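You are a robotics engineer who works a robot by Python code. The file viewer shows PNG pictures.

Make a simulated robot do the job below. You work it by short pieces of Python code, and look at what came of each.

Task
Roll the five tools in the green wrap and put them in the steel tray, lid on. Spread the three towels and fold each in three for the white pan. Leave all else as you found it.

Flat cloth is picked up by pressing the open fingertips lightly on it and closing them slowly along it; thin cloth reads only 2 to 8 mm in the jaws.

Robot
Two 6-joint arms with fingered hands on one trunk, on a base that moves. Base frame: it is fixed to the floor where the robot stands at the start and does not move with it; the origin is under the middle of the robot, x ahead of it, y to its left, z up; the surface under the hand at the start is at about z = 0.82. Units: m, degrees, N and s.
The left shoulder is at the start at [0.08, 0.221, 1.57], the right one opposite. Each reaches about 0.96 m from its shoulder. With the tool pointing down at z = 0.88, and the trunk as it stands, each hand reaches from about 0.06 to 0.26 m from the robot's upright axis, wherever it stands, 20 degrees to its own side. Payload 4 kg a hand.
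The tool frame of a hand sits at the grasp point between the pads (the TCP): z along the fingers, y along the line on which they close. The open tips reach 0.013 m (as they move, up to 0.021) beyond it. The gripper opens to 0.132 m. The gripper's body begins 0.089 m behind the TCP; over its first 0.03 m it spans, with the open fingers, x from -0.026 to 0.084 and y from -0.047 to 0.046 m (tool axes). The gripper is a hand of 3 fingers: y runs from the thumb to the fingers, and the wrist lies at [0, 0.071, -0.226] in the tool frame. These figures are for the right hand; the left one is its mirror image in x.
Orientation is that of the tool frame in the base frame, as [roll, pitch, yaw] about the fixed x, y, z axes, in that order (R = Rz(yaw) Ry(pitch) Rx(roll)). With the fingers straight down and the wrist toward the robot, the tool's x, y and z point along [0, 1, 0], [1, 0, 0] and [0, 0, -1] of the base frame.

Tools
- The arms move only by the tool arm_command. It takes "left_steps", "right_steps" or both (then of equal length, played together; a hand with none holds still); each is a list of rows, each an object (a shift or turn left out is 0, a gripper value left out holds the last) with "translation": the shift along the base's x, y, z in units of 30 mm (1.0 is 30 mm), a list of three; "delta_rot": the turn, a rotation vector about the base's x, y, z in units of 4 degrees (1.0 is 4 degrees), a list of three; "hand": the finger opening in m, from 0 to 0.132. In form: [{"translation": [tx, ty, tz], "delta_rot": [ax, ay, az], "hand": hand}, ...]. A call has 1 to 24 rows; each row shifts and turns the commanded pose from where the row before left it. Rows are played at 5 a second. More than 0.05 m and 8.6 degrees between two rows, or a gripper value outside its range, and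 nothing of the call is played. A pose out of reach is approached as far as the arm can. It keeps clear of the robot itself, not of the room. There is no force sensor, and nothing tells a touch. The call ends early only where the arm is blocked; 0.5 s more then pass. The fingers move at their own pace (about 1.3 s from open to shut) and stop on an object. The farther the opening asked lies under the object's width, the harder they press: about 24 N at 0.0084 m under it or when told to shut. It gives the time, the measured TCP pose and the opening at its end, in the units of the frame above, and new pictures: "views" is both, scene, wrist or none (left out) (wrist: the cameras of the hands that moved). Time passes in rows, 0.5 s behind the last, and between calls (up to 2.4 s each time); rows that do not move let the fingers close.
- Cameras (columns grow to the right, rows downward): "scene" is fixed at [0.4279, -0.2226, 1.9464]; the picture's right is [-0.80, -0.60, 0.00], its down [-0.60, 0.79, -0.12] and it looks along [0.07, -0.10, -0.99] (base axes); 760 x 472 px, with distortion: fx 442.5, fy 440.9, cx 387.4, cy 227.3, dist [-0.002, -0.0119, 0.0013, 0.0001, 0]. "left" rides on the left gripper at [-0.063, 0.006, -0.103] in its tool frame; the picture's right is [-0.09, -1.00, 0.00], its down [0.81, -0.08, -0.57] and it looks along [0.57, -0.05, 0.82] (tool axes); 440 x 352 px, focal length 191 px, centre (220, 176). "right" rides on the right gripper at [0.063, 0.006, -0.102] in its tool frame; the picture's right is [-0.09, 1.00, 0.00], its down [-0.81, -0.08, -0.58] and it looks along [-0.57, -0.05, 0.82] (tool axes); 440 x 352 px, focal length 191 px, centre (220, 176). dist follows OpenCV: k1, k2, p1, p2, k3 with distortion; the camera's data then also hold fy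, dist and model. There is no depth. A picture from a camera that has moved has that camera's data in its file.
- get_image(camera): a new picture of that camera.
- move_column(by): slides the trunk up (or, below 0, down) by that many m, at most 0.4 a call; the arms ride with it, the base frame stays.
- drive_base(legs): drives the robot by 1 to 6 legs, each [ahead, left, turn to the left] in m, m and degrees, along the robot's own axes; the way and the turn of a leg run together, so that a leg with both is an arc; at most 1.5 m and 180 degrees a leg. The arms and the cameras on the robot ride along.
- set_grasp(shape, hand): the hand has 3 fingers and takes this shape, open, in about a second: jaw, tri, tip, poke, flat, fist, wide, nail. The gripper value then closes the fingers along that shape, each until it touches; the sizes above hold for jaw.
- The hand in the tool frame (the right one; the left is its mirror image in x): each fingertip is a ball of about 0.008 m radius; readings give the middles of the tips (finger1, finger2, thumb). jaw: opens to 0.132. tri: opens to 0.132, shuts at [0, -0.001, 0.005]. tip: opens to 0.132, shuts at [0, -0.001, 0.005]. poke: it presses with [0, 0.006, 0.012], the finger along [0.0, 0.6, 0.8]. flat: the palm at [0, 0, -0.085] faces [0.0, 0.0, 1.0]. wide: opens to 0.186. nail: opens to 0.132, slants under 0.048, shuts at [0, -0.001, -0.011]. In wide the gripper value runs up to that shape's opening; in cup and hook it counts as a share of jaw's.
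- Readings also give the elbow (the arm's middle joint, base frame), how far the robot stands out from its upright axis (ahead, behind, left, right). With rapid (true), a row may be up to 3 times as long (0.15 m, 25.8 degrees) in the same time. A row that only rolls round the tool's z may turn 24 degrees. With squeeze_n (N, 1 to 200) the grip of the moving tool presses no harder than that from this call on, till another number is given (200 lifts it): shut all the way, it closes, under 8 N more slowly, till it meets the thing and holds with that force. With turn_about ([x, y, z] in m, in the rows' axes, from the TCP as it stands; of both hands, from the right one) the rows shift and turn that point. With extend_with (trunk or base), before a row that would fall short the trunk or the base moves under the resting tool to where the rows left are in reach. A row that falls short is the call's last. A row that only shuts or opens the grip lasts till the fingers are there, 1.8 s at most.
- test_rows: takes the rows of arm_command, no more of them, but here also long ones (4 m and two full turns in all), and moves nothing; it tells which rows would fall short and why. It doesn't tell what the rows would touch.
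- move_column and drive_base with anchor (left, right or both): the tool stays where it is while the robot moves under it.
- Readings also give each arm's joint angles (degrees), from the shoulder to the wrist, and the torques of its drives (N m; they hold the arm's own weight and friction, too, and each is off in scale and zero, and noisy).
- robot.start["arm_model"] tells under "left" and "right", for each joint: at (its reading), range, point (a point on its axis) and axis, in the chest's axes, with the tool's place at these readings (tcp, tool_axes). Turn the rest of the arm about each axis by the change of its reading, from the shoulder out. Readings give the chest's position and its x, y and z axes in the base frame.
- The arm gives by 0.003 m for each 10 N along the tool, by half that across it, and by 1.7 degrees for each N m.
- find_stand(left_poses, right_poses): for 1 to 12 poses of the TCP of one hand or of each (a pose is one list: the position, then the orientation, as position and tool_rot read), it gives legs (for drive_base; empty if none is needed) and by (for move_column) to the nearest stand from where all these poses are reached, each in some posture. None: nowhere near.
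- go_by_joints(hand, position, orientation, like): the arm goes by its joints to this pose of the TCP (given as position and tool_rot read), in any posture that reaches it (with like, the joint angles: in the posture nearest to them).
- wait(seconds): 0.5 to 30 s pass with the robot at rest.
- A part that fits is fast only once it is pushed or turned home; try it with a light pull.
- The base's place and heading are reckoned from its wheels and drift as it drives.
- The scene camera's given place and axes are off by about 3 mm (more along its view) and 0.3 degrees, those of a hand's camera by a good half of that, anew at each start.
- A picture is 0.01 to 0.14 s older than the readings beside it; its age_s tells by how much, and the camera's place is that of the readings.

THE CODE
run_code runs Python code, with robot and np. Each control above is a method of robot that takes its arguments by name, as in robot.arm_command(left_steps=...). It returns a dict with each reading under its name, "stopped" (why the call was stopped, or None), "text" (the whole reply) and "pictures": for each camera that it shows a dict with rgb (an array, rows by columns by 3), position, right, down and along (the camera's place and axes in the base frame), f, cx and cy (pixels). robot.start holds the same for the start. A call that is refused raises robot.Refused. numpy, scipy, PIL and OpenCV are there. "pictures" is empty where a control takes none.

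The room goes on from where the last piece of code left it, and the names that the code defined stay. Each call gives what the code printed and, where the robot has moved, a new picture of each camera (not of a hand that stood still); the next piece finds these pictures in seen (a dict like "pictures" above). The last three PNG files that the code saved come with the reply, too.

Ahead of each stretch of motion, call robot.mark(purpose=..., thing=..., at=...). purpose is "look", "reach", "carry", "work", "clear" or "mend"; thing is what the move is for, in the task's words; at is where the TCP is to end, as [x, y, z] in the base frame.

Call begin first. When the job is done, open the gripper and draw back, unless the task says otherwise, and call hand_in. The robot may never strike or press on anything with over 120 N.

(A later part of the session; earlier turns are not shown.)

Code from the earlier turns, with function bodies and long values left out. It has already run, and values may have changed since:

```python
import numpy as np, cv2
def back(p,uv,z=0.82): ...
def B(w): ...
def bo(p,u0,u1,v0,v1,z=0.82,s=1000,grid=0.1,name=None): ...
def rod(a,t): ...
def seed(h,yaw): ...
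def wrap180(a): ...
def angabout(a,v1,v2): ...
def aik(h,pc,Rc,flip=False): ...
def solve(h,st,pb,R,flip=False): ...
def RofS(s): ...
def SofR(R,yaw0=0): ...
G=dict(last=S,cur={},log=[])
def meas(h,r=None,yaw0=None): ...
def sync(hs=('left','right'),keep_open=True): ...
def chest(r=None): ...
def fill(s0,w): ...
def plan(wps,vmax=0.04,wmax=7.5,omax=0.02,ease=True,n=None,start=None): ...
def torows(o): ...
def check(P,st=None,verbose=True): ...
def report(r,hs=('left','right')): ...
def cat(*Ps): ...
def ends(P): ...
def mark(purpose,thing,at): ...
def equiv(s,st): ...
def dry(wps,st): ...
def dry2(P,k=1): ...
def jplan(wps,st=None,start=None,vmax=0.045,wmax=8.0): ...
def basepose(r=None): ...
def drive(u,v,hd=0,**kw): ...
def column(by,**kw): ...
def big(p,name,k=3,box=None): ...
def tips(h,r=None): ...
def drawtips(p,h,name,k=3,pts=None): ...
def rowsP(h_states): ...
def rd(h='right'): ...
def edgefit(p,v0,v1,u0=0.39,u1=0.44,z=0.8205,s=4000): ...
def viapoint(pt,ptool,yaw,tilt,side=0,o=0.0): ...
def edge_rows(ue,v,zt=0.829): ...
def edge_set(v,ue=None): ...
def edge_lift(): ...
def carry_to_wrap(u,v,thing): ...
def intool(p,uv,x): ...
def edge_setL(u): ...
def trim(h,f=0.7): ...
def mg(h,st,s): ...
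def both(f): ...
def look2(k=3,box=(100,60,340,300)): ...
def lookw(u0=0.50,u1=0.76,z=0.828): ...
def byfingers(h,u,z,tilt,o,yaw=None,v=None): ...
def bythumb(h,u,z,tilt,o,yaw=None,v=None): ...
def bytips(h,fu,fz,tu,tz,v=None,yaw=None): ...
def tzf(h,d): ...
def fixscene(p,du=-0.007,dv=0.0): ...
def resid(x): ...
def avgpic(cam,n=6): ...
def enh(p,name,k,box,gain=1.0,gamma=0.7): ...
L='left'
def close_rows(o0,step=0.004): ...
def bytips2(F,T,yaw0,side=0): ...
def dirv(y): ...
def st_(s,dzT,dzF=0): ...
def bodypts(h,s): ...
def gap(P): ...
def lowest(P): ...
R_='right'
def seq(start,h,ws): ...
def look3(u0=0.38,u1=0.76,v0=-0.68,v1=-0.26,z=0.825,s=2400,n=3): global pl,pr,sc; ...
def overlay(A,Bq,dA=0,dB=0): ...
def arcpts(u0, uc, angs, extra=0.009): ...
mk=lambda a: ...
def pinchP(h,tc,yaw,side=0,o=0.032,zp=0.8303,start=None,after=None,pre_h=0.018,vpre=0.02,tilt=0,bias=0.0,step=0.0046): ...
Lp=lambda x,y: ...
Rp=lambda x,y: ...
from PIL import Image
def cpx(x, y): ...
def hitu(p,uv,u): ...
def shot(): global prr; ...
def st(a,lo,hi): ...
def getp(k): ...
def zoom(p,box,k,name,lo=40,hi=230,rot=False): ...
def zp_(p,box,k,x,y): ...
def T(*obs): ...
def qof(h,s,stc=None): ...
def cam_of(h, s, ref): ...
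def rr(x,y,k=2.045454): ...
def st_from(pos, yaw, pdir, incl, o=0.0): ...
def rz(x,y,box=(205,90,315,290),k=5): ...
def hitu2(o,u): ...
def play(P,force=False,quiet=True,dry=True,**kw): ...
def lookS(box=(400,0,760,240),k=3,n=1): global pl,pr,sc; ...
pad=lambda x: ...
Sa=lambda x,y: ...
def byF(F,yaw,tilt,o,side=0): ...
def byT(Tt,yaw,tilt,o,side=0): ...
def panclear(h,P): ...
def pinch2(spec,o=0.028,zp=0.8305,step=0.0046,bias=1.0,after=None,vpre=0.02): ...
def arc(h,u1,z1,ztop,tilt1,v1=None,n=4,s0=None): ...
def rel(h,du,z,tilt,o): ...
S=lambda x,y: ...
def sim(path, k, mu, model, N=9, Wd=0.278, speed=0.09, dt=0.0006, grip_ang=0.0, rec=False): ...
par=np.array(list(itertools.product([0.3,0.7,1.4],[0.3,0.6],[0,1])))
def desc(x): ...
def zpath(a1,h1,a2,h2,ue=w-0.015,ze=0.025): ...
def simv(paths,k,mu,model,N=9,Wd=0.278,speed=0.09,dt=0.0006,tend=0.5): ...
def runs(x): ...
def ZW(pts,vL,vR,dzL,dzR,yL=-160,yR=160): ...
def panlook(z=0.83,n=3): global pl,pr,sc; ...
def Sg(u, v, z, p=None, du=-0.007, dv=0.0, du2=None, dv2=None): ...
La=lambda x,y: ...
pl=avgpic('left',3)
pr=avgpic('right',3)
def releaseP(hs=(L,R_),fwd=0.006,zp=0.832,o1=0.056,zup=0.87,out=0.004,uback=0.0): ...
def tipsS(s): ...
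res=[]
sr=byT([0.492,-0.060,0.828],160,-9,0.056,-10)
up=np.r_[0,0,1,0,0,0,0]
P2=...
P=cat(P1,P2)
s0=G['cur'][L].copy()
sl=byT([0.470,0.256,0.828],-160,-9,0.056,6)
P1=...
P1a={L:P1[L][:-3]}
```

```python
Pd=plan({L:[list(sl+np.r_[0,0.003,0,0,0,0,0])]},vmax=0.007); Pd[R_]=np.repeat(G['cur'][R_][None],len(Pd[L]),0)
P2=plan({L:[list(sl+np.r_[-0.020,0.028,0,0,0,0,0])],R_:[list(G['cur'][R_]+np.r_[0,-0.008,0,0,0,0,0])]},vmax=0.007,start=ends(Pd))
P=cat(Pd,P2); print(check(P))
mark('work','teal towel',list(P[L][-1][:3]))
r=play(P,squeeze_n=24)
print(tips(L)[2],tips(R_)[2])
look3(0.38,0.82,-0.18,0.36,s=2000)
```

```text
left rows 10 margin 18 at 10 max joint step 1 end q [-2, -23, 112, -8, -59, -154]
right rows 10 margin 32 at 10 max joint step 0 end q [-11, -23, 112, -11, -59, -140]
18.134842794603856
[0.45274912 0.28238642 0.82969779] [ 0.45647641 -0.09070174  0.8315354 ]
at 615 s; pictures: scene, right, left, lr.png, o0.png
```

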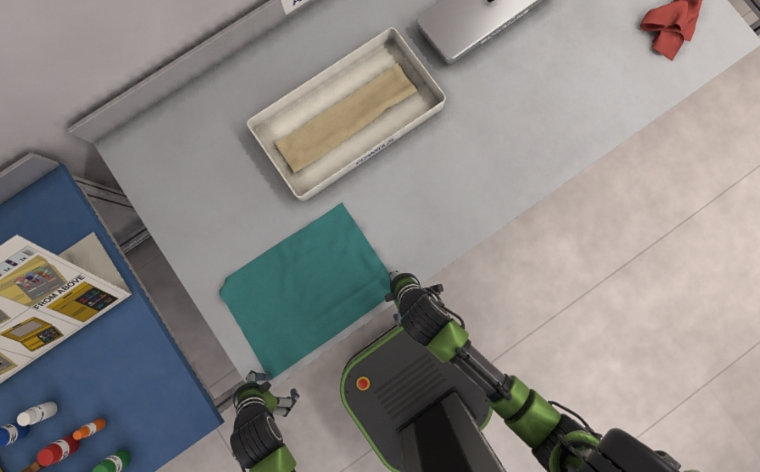

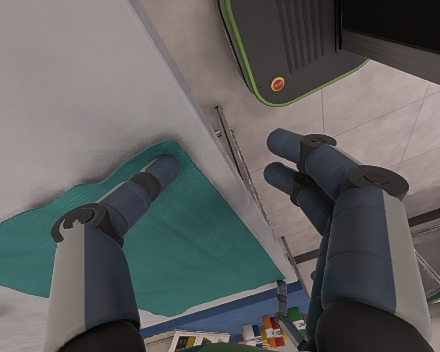

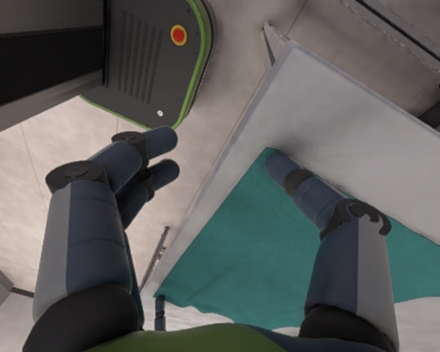

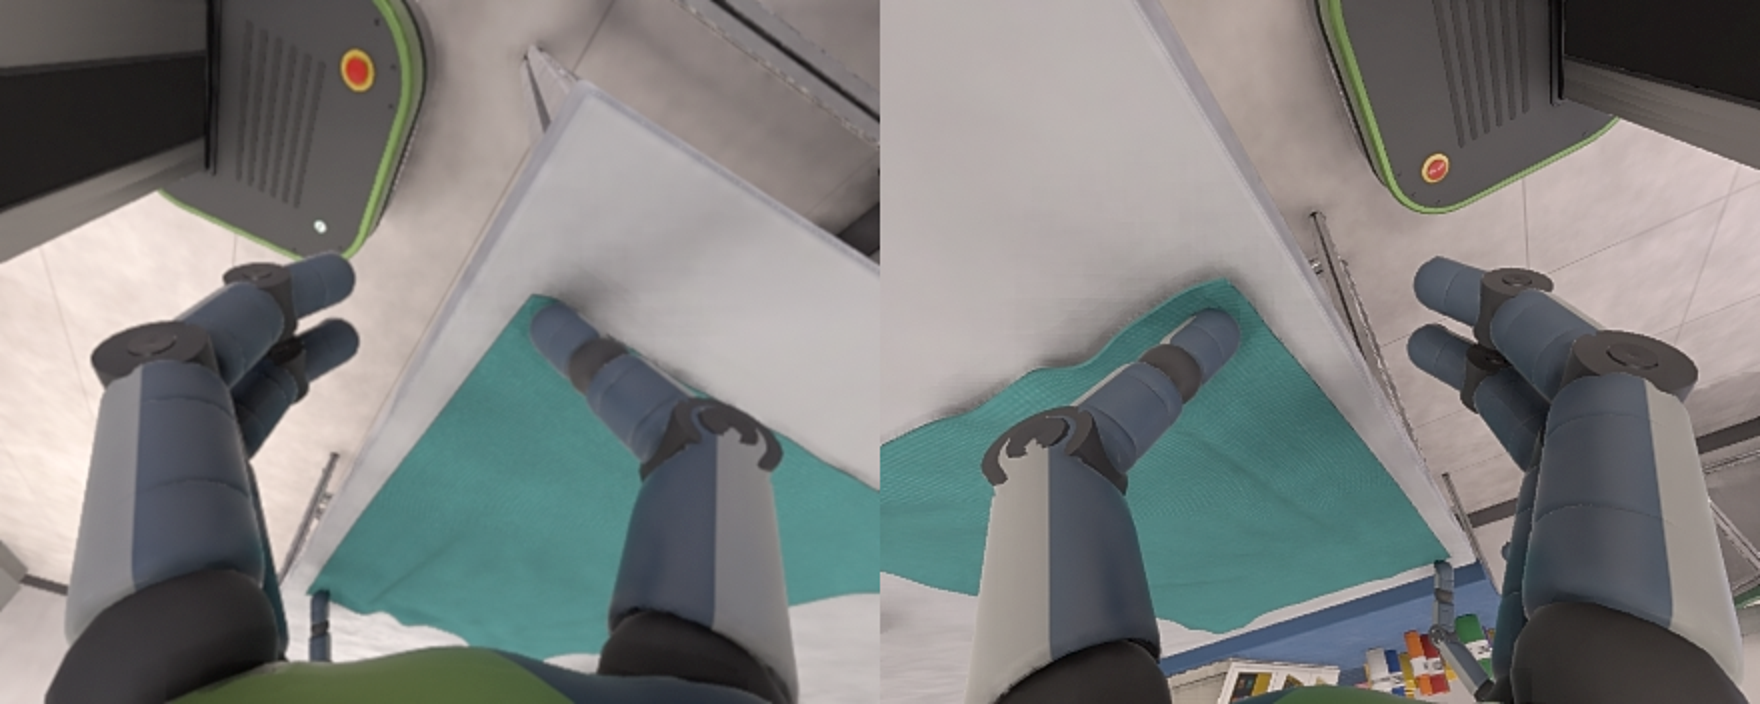

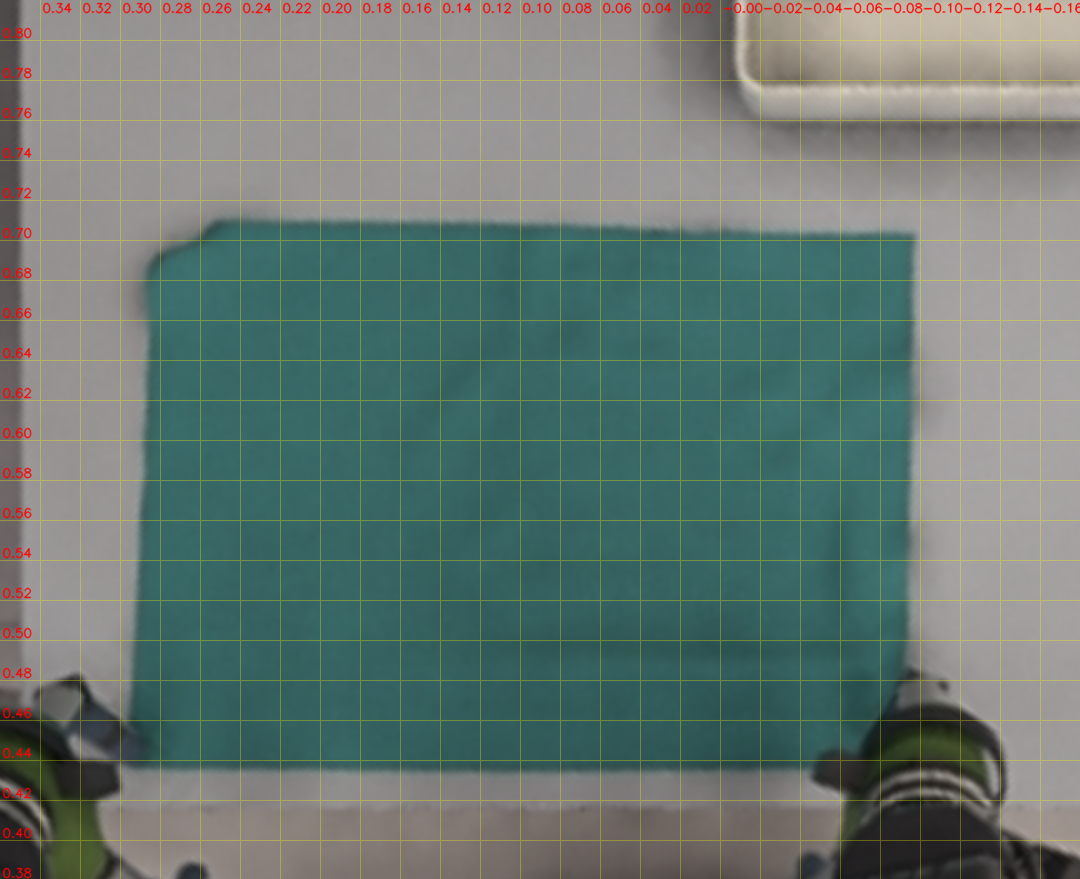

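```python
cl=B(back(*Lp(532,294),0.823)); cr=B(back(*Rp(1226,279),0.823)); print(cl,cr)
P=plan({L:[dict(z=G['cur'][L][2]+0.014),dict(u=0.463,v=0.277,z=0.862,tilt=0,side=0,o=0.028)],R_:[dict(z=G['cur'][R_][2]+0.014),dict(u=0.463,v=-0.084,z=0.862,tilt=0,side=0,o=0.028)]},vmax=[0.01,0.015],wmax=4,omax=0.01)
print(check(P),len(P[L]))
mark('reach','teal towel',[0.463,-0.084,0.862])
r=play(P,squeeze_n=24)
look3(0.38,0.82,-0.18,0.36,s=2000)
a=st(bo(pr,0.40,0.56,-0.14,0.02,z=0.823,s=5000,grid=0.01),10,190)
b=st(bo(pl,0.40,0.56,0.17,0.33,z=0.823,s=5000,grid=0.01),10,190)
Image.fromarray(np.hstack([b,a])).save('a.png')
print(par)
```

```text
[0.44176247 0.2880299  0.823     ] [ 0.44386928 -0.10014939  0.823     ]
left rows 6 margin 18 at 2 max joint step 5 end q [-8, -19, 113, -21, -59, -147]
right rows 6 margin 31 at 2 max joint step 7 end q [-20, -18, 111, -28, -64, -134]
17.66729622261647 7
[[0.3 0.3 0. ]
 [0.3 0.3 1. ]
 [0.3 0.6 0. ]
 [0.3 0.6 1. ]
 [0.7 0.3 0. ]
 [0.7 0.3 1. ]
 [0.7 0.6 0. ]
 [0.7 0.6 1. ]
 [1.4 0.3 0. ]
 [1.4 0.3 1. ]
 [1.4 0.6 0. ]
 [1.4 0.6 1. ]]
at 617 s; pictures: scene, right, left, lr.png, o0.png, a.png
```

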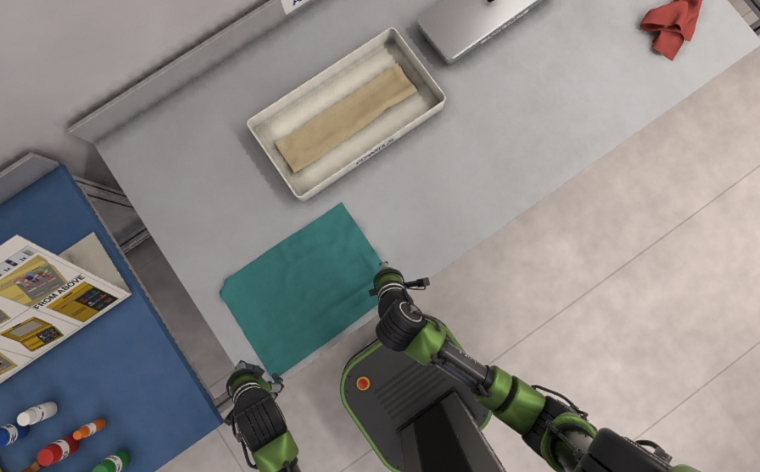

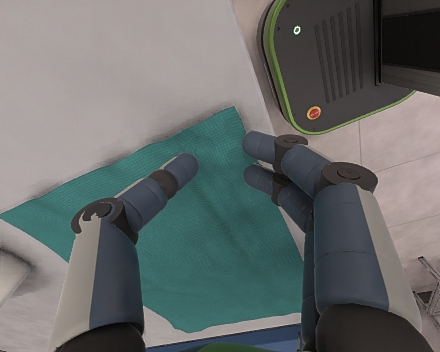

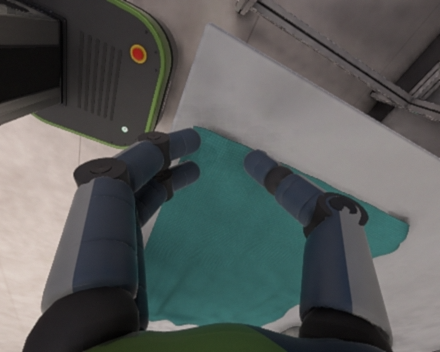

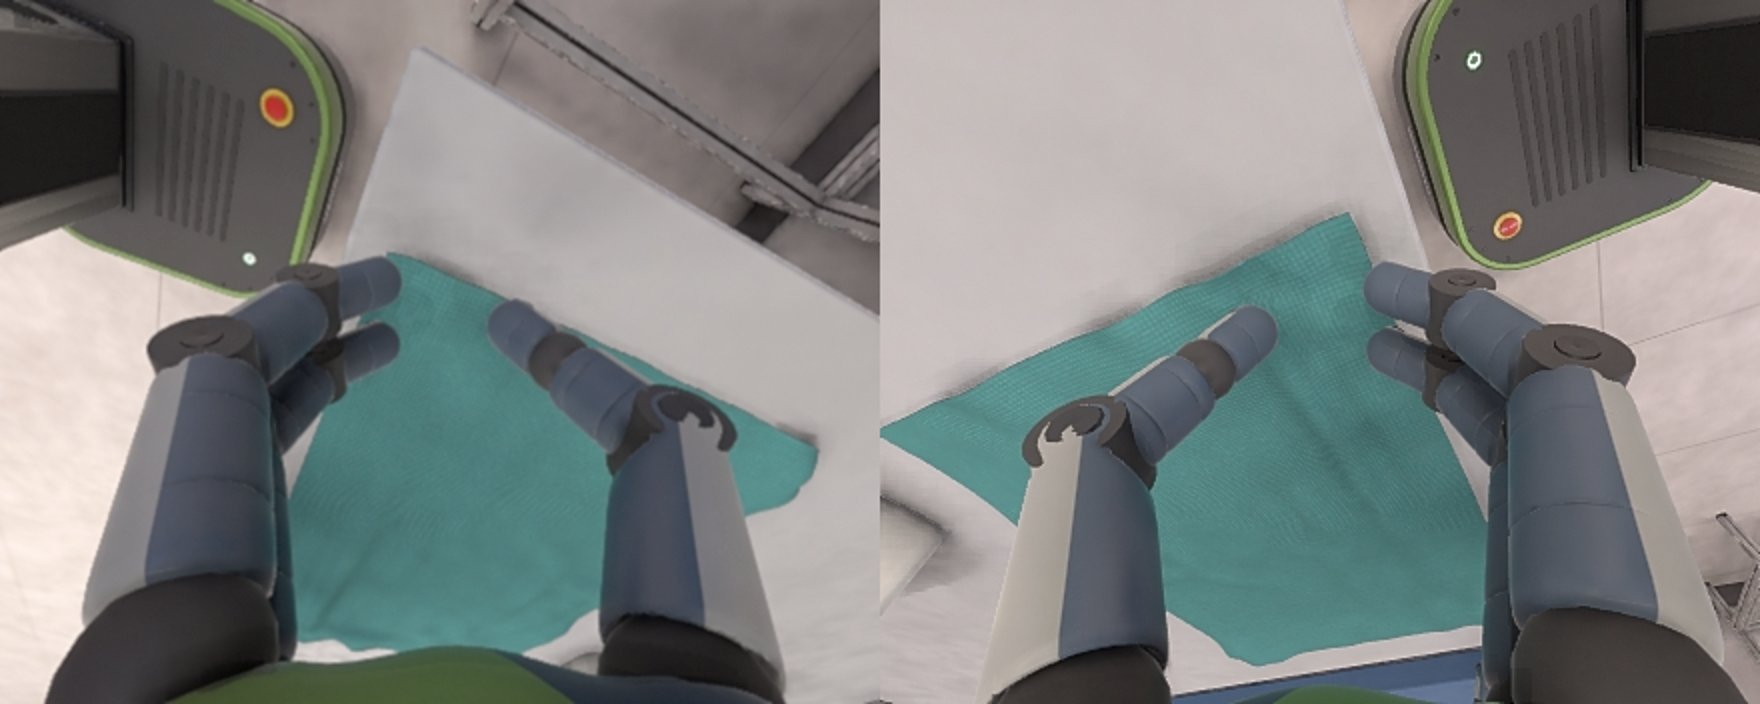

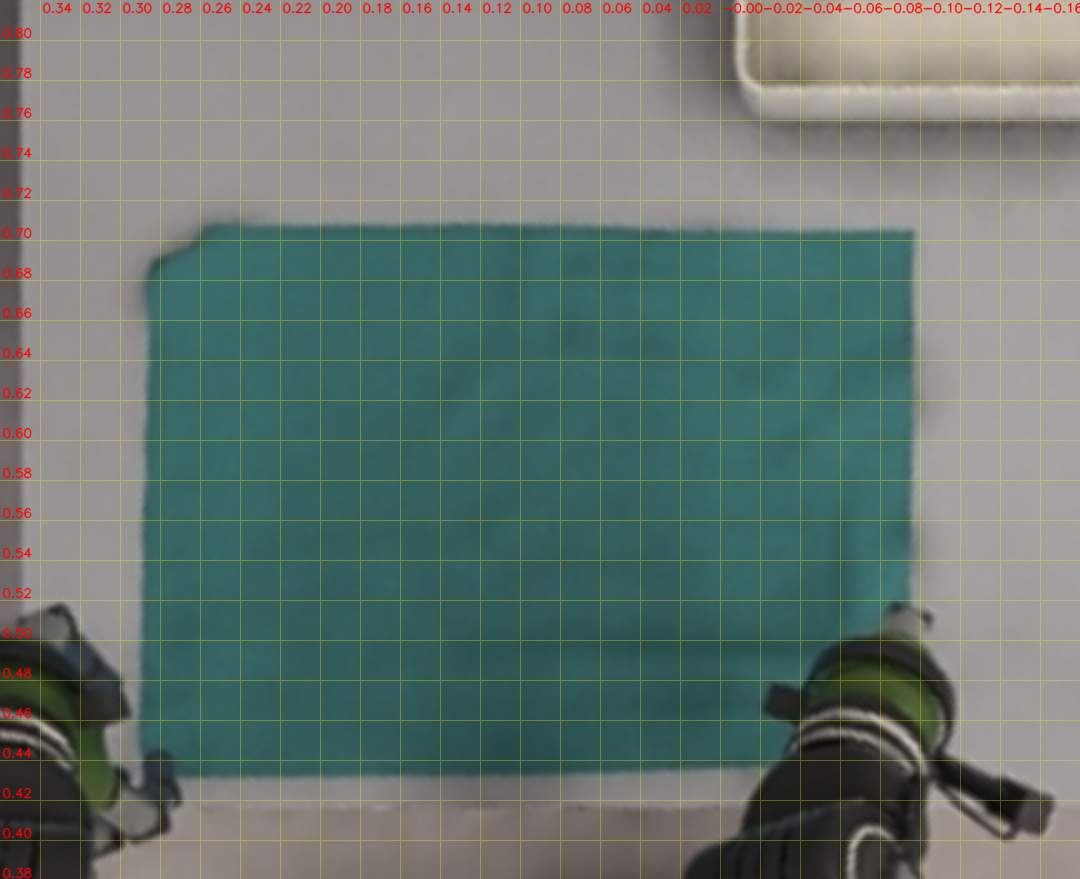

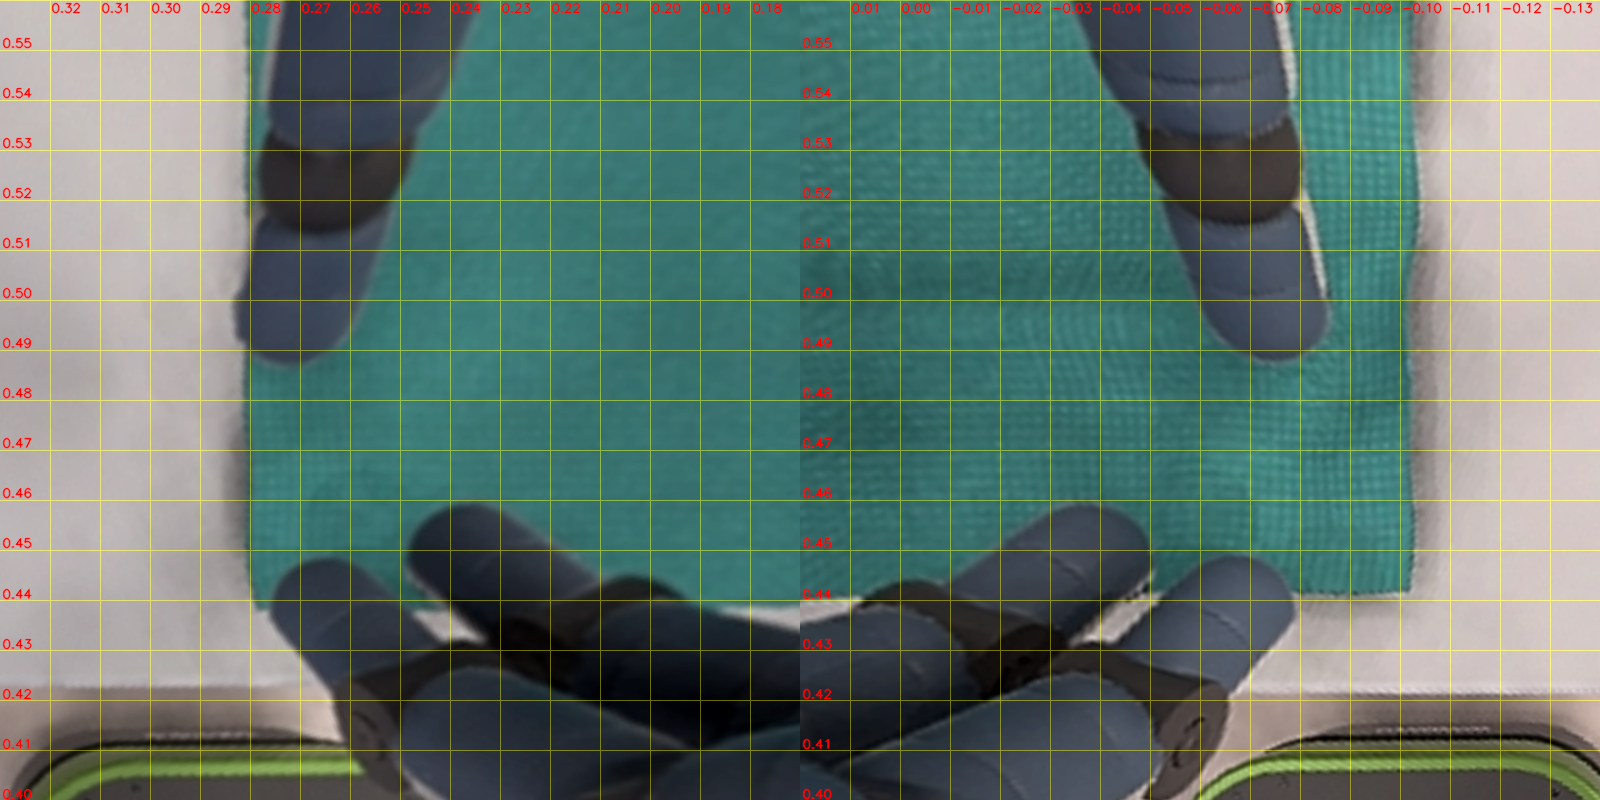

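```python
for yw in (160,170,180):
  for tl in (45,50,55):
    P={L:np.array([byT([0.463,0.260,0.828],-yw,tl,0.07),byT([0.42,0.260,0.828],-yw,tl,0.0)]),R_:np.array([byT([0.466,-0.082,0.828],yw,tl,0.07),byT([0.42,-0.082,0.828],yw,tl,0.0)])}
    print(yw,tl); check(P,verbose=True)
```

```text
160 45
left rows 1 margin 36 at 1 max joint step 7 end q [-56, -30, 92, -92, -75, -62]
right rows 1 margin 31 at 1 max joint step 8 end q [-65, -26, 90, -87, -84, -64]
160 50
left rows 1 margin 34 at 1 max joint step 8 end q [-60, -29, 88, -96, -81, -58]
right rows 1 margin 26 at 1 max joint step 9 end q [-68, -24, 85, -91, -89, -61]
160 55
left rows 1 margin 28 at 1 max joint step 9 end q [-63, -27, 82, -98, -87, -55]
right rows 1 margin 22 at 1 max joint step 10 end q [-70, -23, 80, -94, -93, -57]
170 45
left rows 1 margin 31 at 1 max joint step 7 end q [-48, -35, 94, -103, -60, -57]
right rows 1 margin 35 at 1 max joint step 7 end q [-62, -31, 92, -94, -72, -62]
170 50
left rows 1 margin 33 at 1 max joint step 8 end q [-53, -33, 89, -106, -67, -53]
right rows 1 margin 37 at 1 max joint step 9 end q [-66, -29, 88, -97, -78, -58]
170 55
left rows 1 margin 34 at 1 max joint step 10 end q [-57, -32, 84, -109, -75, -49]
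right rows 1 margin 31 at 1 max joint step 10 end q [-69, -28, 83, -100, -84, -54]
180 45
left rows 1 margin 22 at 0 max joint step 10 end q [-27, -38, 95, -132, -37, -38]
right rows 1 margin 31 at 1 max joint step 9 end q [-52, -35, 94, -106, -56, -55]
180 50
left rows 1 margin 18 at 0 max joint step 11 end q [-31, -37, 90, -135, -46, -35]
right rows 1 margin 32 at 1 max joint step 12 end q [-57, -34, 89, -110, -64, -51]
180 55
left rows 1 margin 15 at 0 max joint step 13 end q [-35, -35, 85, -137, -55, -32]
right rows 1 margin 34 at 1 max joint step 14 end q [-61, -32, 84, -112, -71, -47]
at 617 s; pictures: none, as the robot has not moved
```

```python
UE=0.421
def edge_states(h,Tu,Tv,z,tilt=50,uf=0.406,yaw=170):
    yw=-yaw if h==L else yaw
    D=(Tu-uf)/(np.cos(np.radians(tilt))*abs(np.cos(np.radians(yaw))))
    return byT([Tu,Tv,z],yw,tilt,max(0,D-0.0175))
TL,TR=(0.463,0.259),(0.466,-0.081)
ws={}
for h,(tu,tv) in ((L,TL),(R_,TR)):
    yw=-165 if h==L else 165
    e=edge_states(h,tu,tv,0.846)
    ws[h]=[list(byT([tu-0.002,tv,0.872],yw,22,0.062)),list(byT([tu-0.002,tv,0.856],yw*168/165,42,e[6])),list(e)]
P=plan(ws,vmax=0.02,wmax=6.5)
print(check(P),len(P[L]))
for s in P[R_]: print(np.round(tipsS(s)[:,[0,2]].ravel(),3),np.round(s[6],3))
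```

```text
left rows 9 margin 25 at 0 max joint step 14 end q [-46, -30, 86, -111, -62, -50]
right rows 9 margin 33 at 2 max joint step 11 end q [-58, -26, 84, -102, -72, -56]
29.59300124873093 10
[0.438 0.857 0.446 0.857 0.485 0.858] 0.028
[0.428 0.856 0.435 0.856 0.48  0.86 ] 0.034
[0.409 0.852 0.417 0.852 0.471 0.863] 0.045
[0.396 0.847 0.403 0.847 0.465 0.867] 0.054
[0.39  0.841 0.397 0.841 0.464 0.872] 0.062
[0.39  0.83  0.396 0.83  0.465 0.872] 0.068
[0.39  0.813 0.396 0.813 0.466 0.866] 0.074
[0.393 0.795 0.398 0.795 0.465 0.858] 0.077
[0.4   0.78  0.404 0.78  0.465 0.85 ] 0.077
[0.405 0.772 0.409 0.772 0.466 0.846] 0.077
at 617 s; pictures: none, as the robot has not moved
```

```python
ws={}
for h,(tu,tv) in ((L,TL),(R_,TR)):
    yw=-165 if h==L else 165
    e=edge_states(h,tu,tv,0.842,uf=0.403)
    ws[h]=[list(byT([tu-0.002,tv,0.872],yw,22,0.062)),list(byT([tu-0.002,tv,0.856],yw*168/165,42,e[6])),list(e)]
P=plan(ws,vmax=0.02,wmax=6.0)
mark('reach','teal towel',list(P[R_][-1][:3]))
r=play(P,squeeze_n=24)
print(tips(L));print(tips(R_))
look3(0.34,0.78,-0.18,0.36,s=2000)
```

```text
[[0.40189702 0.26114287 0.76978514]
 [0.40617186 0.23752773 0.77005167]
 [0.46257862 0.26065531 0.84239538]]
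[[ 0.40063409 -0.07989316  0.76571003]
 [ 0.4058068  -0.05796323  0.76585586]
 [ 0.46564007 -0.08133882  0.84227792]]
at 620 s; pictures: scene, right, left, lr.png, o0.png
```

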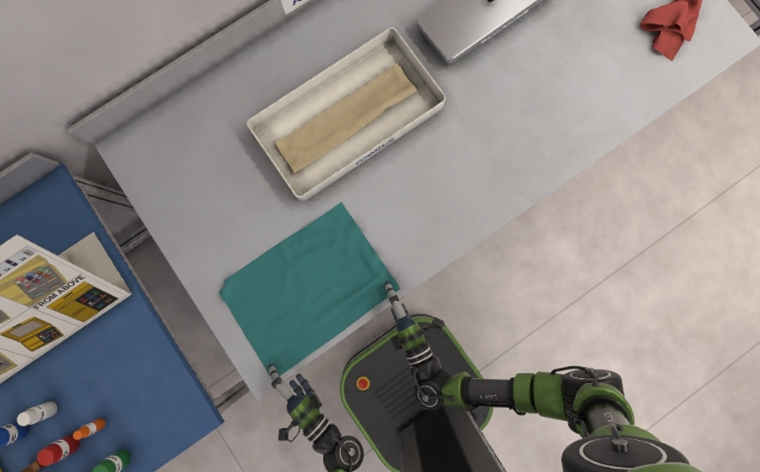

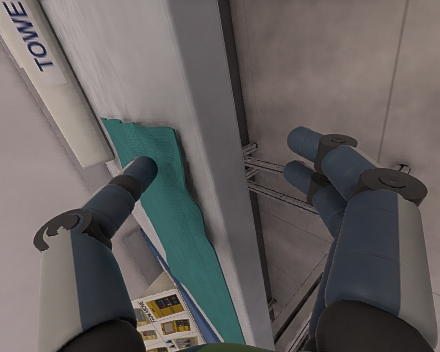

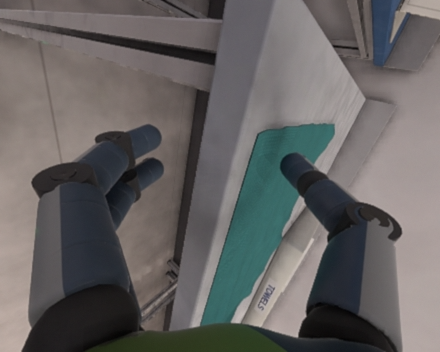

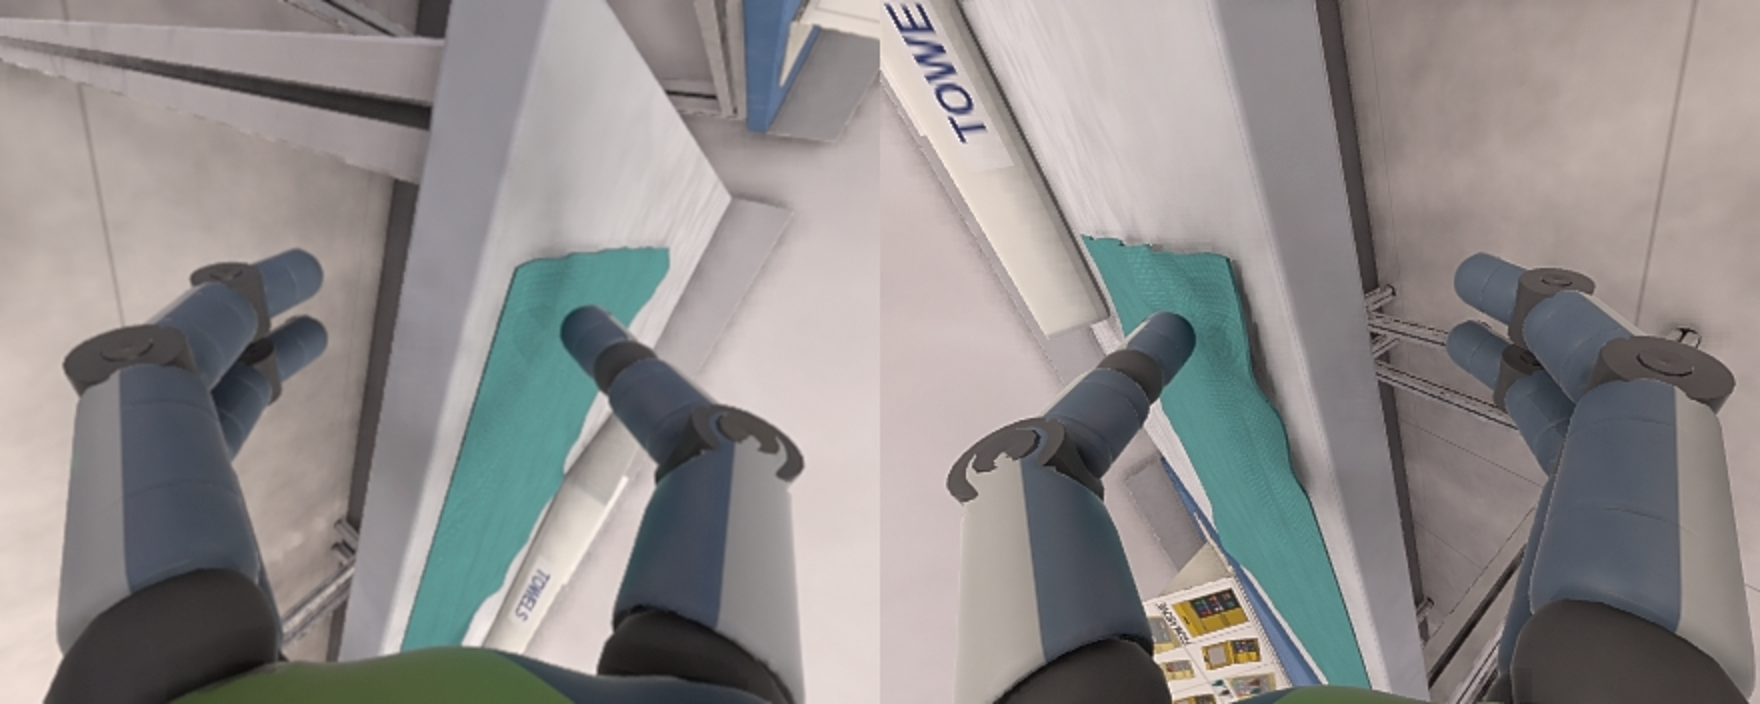

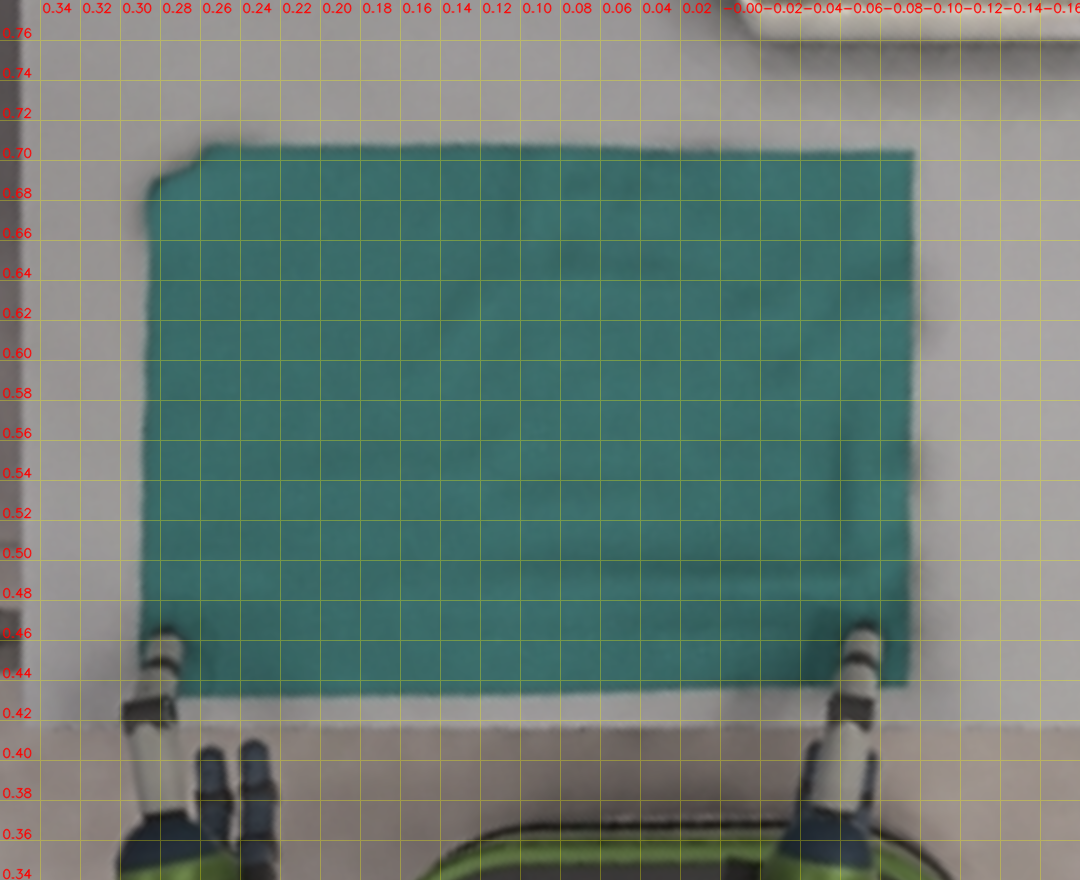

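```python
print([np.round(B(back(*Lp(*xy),0.8195)),4) for xy in [(478,262),(440,420),(514,268)]],[np.round(B(back(*Rp(*xy),0.8195)),4) for xy in [(1270,250),(1310,400),(1228,257)]])
def edge_drag(TL,TR,uend=0.4235,z=0.8275,uf0=0.403,uf1=0.4065,n=12):
    P={}
    for h,(tu,tv) in ((L,TL),(R_,TR)):
        s0=G['cur'][h]; e=edge_states(h,tu,tv,z,uf=uf0)
        S=[s0,s0+(e-s0)*0.35,s0+(e-s0)*0.75,e]
        for i in range(1,n+1):
            f=i/n; S.append(edge_states(h,tu+(uend-tu)*f,tv,z,uf=uf0+(uf1-uf0)*f))
        P[h]=np.array(S)
    return P
P=edge_drag(TL,TR)
print(check(P),np.round(P[L][:,6],4))
mark('reach','teal towel',list(P[R_][-1][:3]))
r=play(P,squeeze_n=24)
print(tips(L));print(tips(R_))
look3(0.34,0.78,-0.18,0.36,s=2000)
```

```text
[array([0.4223, 0.2793, 0.8195]), array([0.424 , 0.2267, 0.8195]), array([0.4442, 0.276 , 0.8195])] [array([ 0.423 , -0.1028,  0.8195]), array([ 0.4233, -0.057 ,  0.8195]), array([ 0.4492, -0.0996,  0.8195])]
left rows 15 margin 33 at 15 max joint step 2 end q [-53, -33, 89, -106, -68, -52]
right rows 15 margin 36 at 15 max joint step 2 end q [-66, -29, 87, -97, -79, -57]
32.91134605435994 [0.0773 0.0773 0.0773 0.0773 0.0716 0.066  0.0603 0.0546 0.049  0.0433 0.0377 0.032  0.0263 0.0207 0.015  0.0094]
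[[0.40594983 0.26863158 0.811659  ]
 [0.40884848 0.24547918 0.81126631]
 [0.42342334 0.25968188 0.82871184]]
[[ 0.40706447 -0.08889521  0.80849046]
 [ 0.40892784 -0.06515059  0.80765924]
 [ 0.42683329 -0.08000882  0.83189058]]
at 625 s; pictures: scene, right, left, lr.png, o0.png
```

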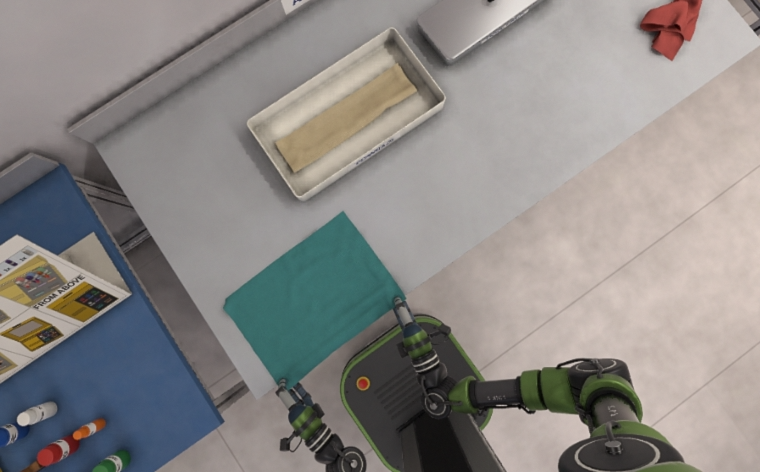

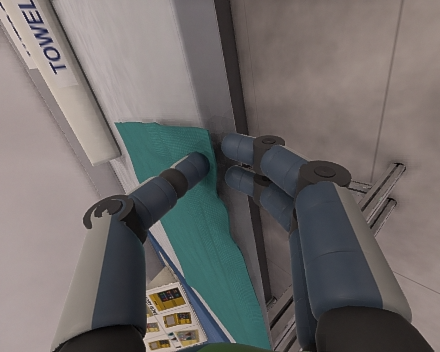

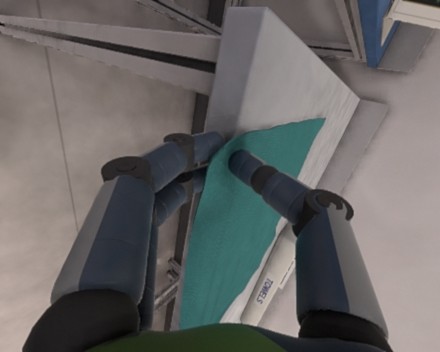

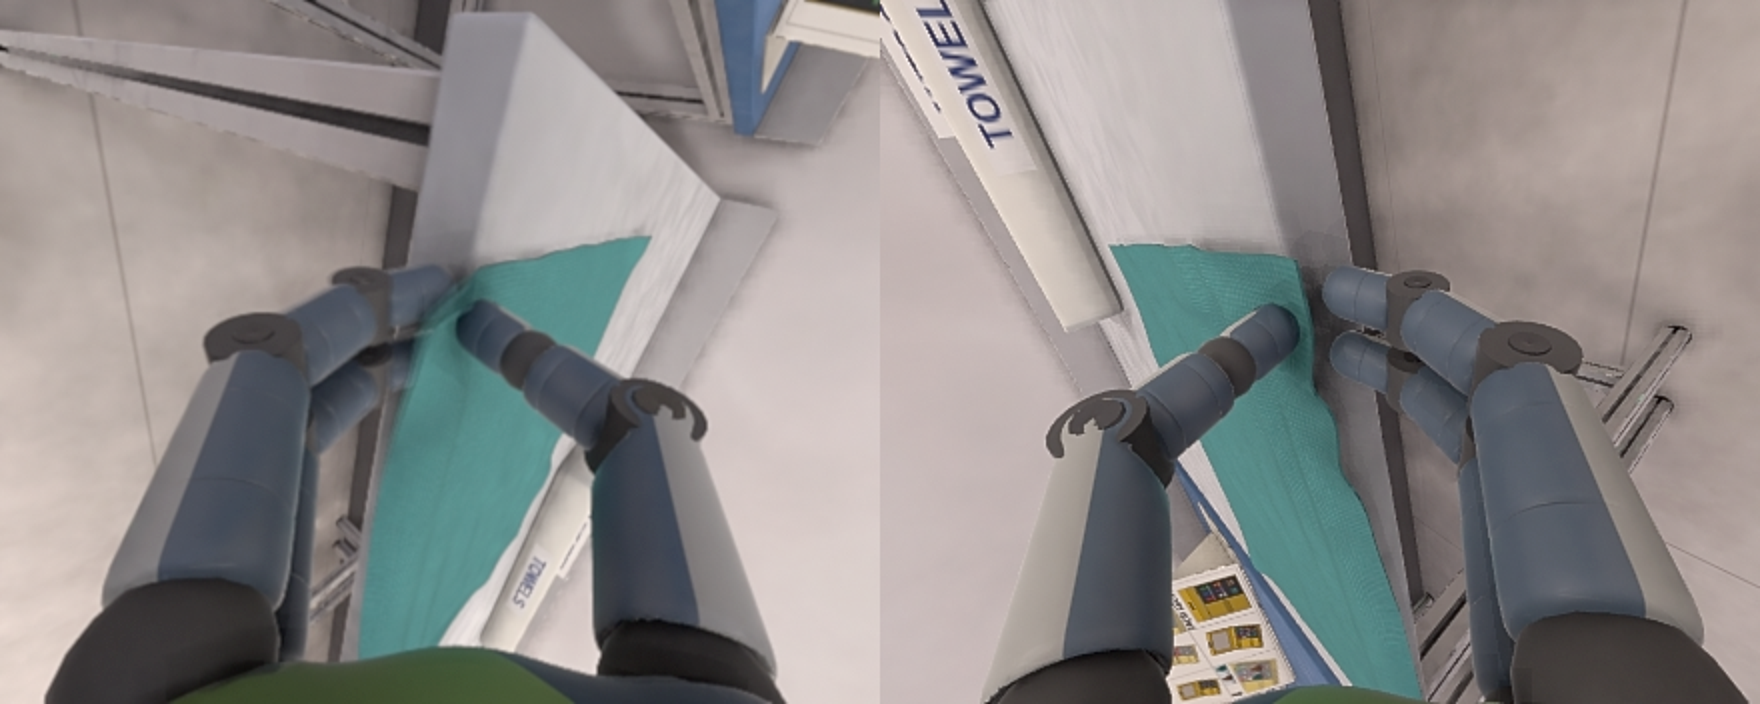

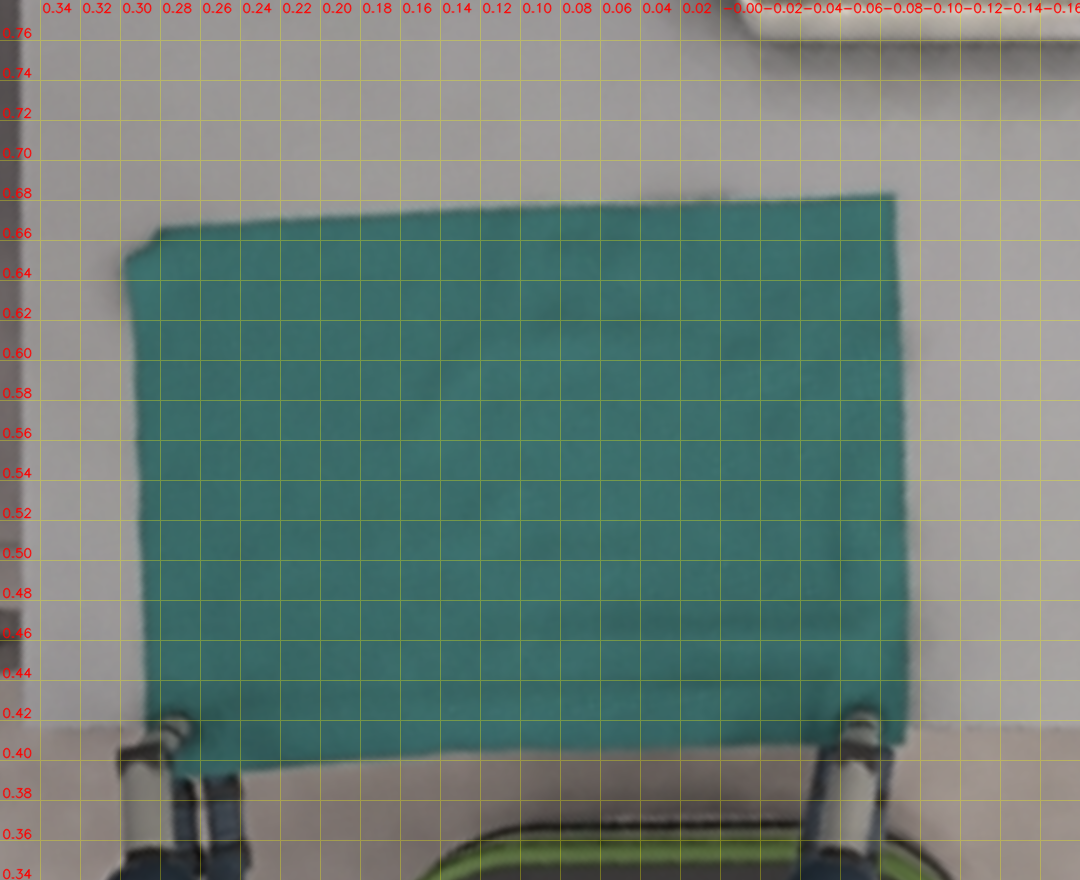

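```python
pl=avgpic('left',1);pr=avgpic('right',2)
a=np.array(Image.fromarray(st(pl['rgb'],10,190)[100:230,160:290]).resize((880,880),Image.BICUBIC));b=np.array(Image.fromarray(st(pr['rgb'],10,190)[100:230,150:280]).resize((880,880),Image.BICUBIC))
Image.fromarray(np.hstack([a,b])).save('a.png')
```

```text
at 625 s; pictures: a.png
```

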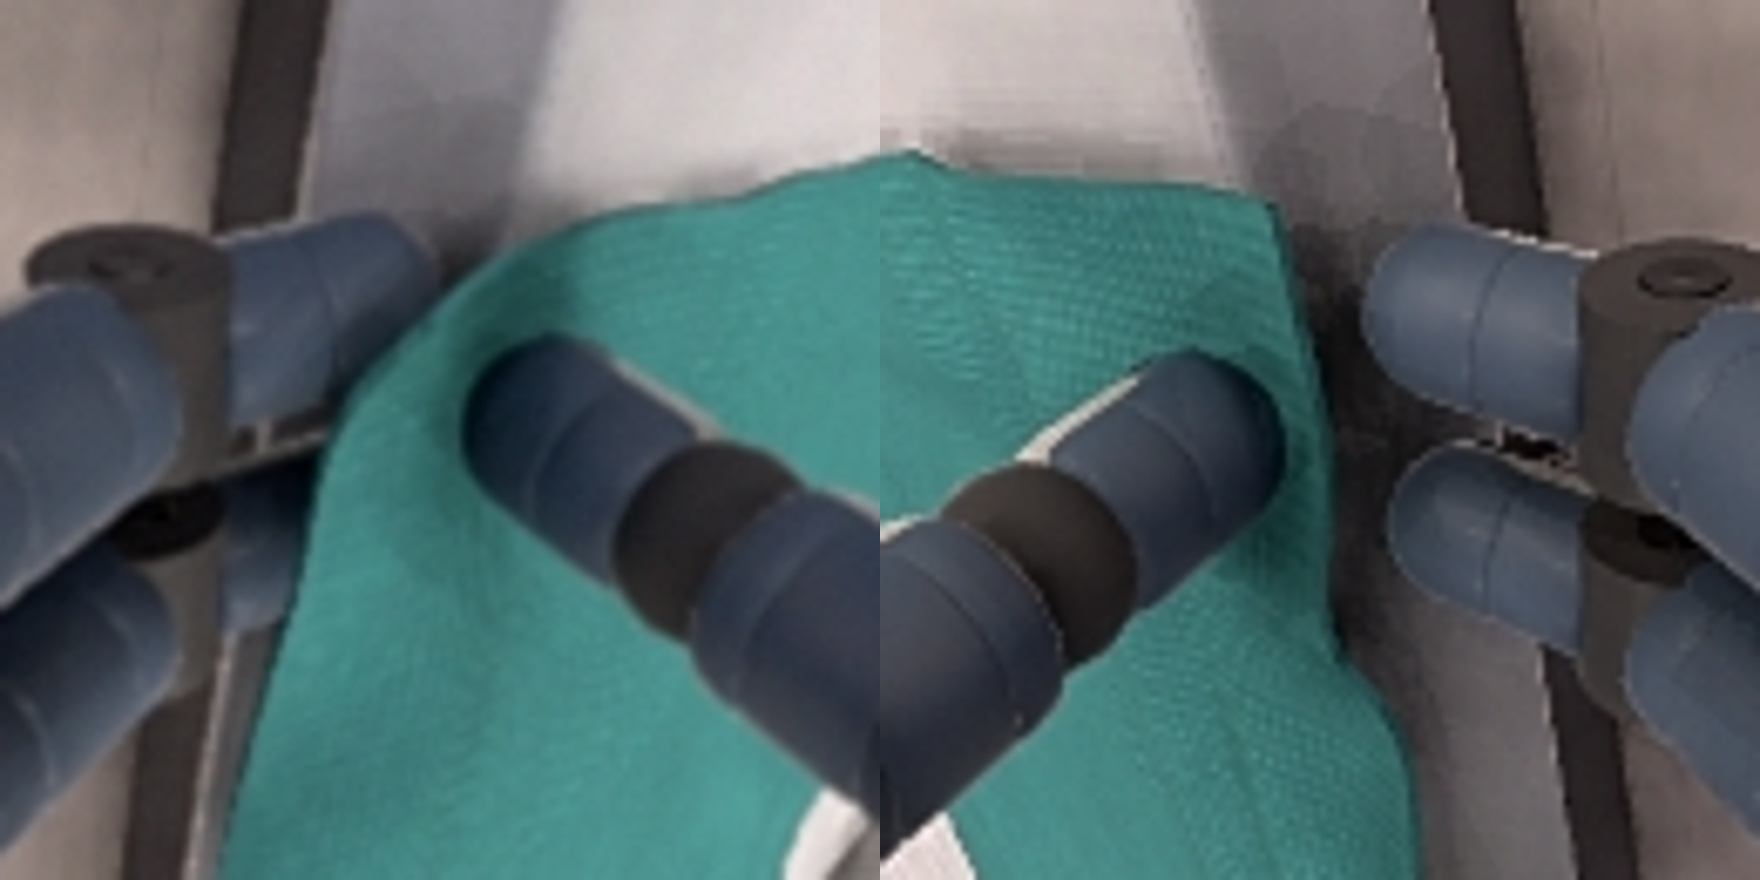

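```python
tv=TR[1]
S=[G['cur'][R_],edge_states(R_,0.425,tv,0.835,uf=0.404),edge_states(R_,0.432,tv,0.841,uf=0.404),edge_states(R_,0.440,tv,0.840,uf=0.404),edge_states(R_,0.4425,tv,0.834,uf=0.404),edge_states(R_,0.4425,tv,0.8285,uf=0.404)]
S+=[edge_states(R_,u,tv,0.8285,uf=0.4055) for u in np.linspace(0.4425,0.422,8)[1:]]
PR={R_:np.array(S)}
def edge_close(h):
    s=G['cur'][h]; T0=tipsS(s)[2]
    S=[s,byT(T0+[-0.0005,0,0.0005],s[3],s[4],s[6]*0.5),byT(T0+[-0.001,0,0.001],s[3],s[4],0.0)]
    return {h:np.array(S+[S[-1]])}
P=overlay(PR,edge_close(L),0,len(S)-5)
print(check(P))
mark('mend','teal towel',list(P[R_][-1][:3]))
r=play(P,squeeze_n=24)
print(tips(L),meas(L)[6]);print(tips(R_))
look3(0.34,0.78,-0.18,0.36,s=2000,n=1)
```

```text
right rows 12 margin 36 at 12 max joint step 2 end q [-67, -29, 87, -97, -79, -57]
left rows 12 margin 33 at 10 max joint step 1 end q [-52, -33, 90, -107, -66, -53]
32.559561795333366
[[0.40991724 0.27129198 0.81926378]
 [0.41363474 0.24676273 0.81892276]
 [0.41830728 0.25989661 0.8294384 ]] 0.0024
[[ 0.40456424 -0.08871516  0.80809212]
 [ 0.40860559 -0.06576956  0.80841897]
 [ 0.4227162  -0.08052079  0.83066198]]
at 629 s; pictures: scene, right, left, lr.png, o0.png
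```

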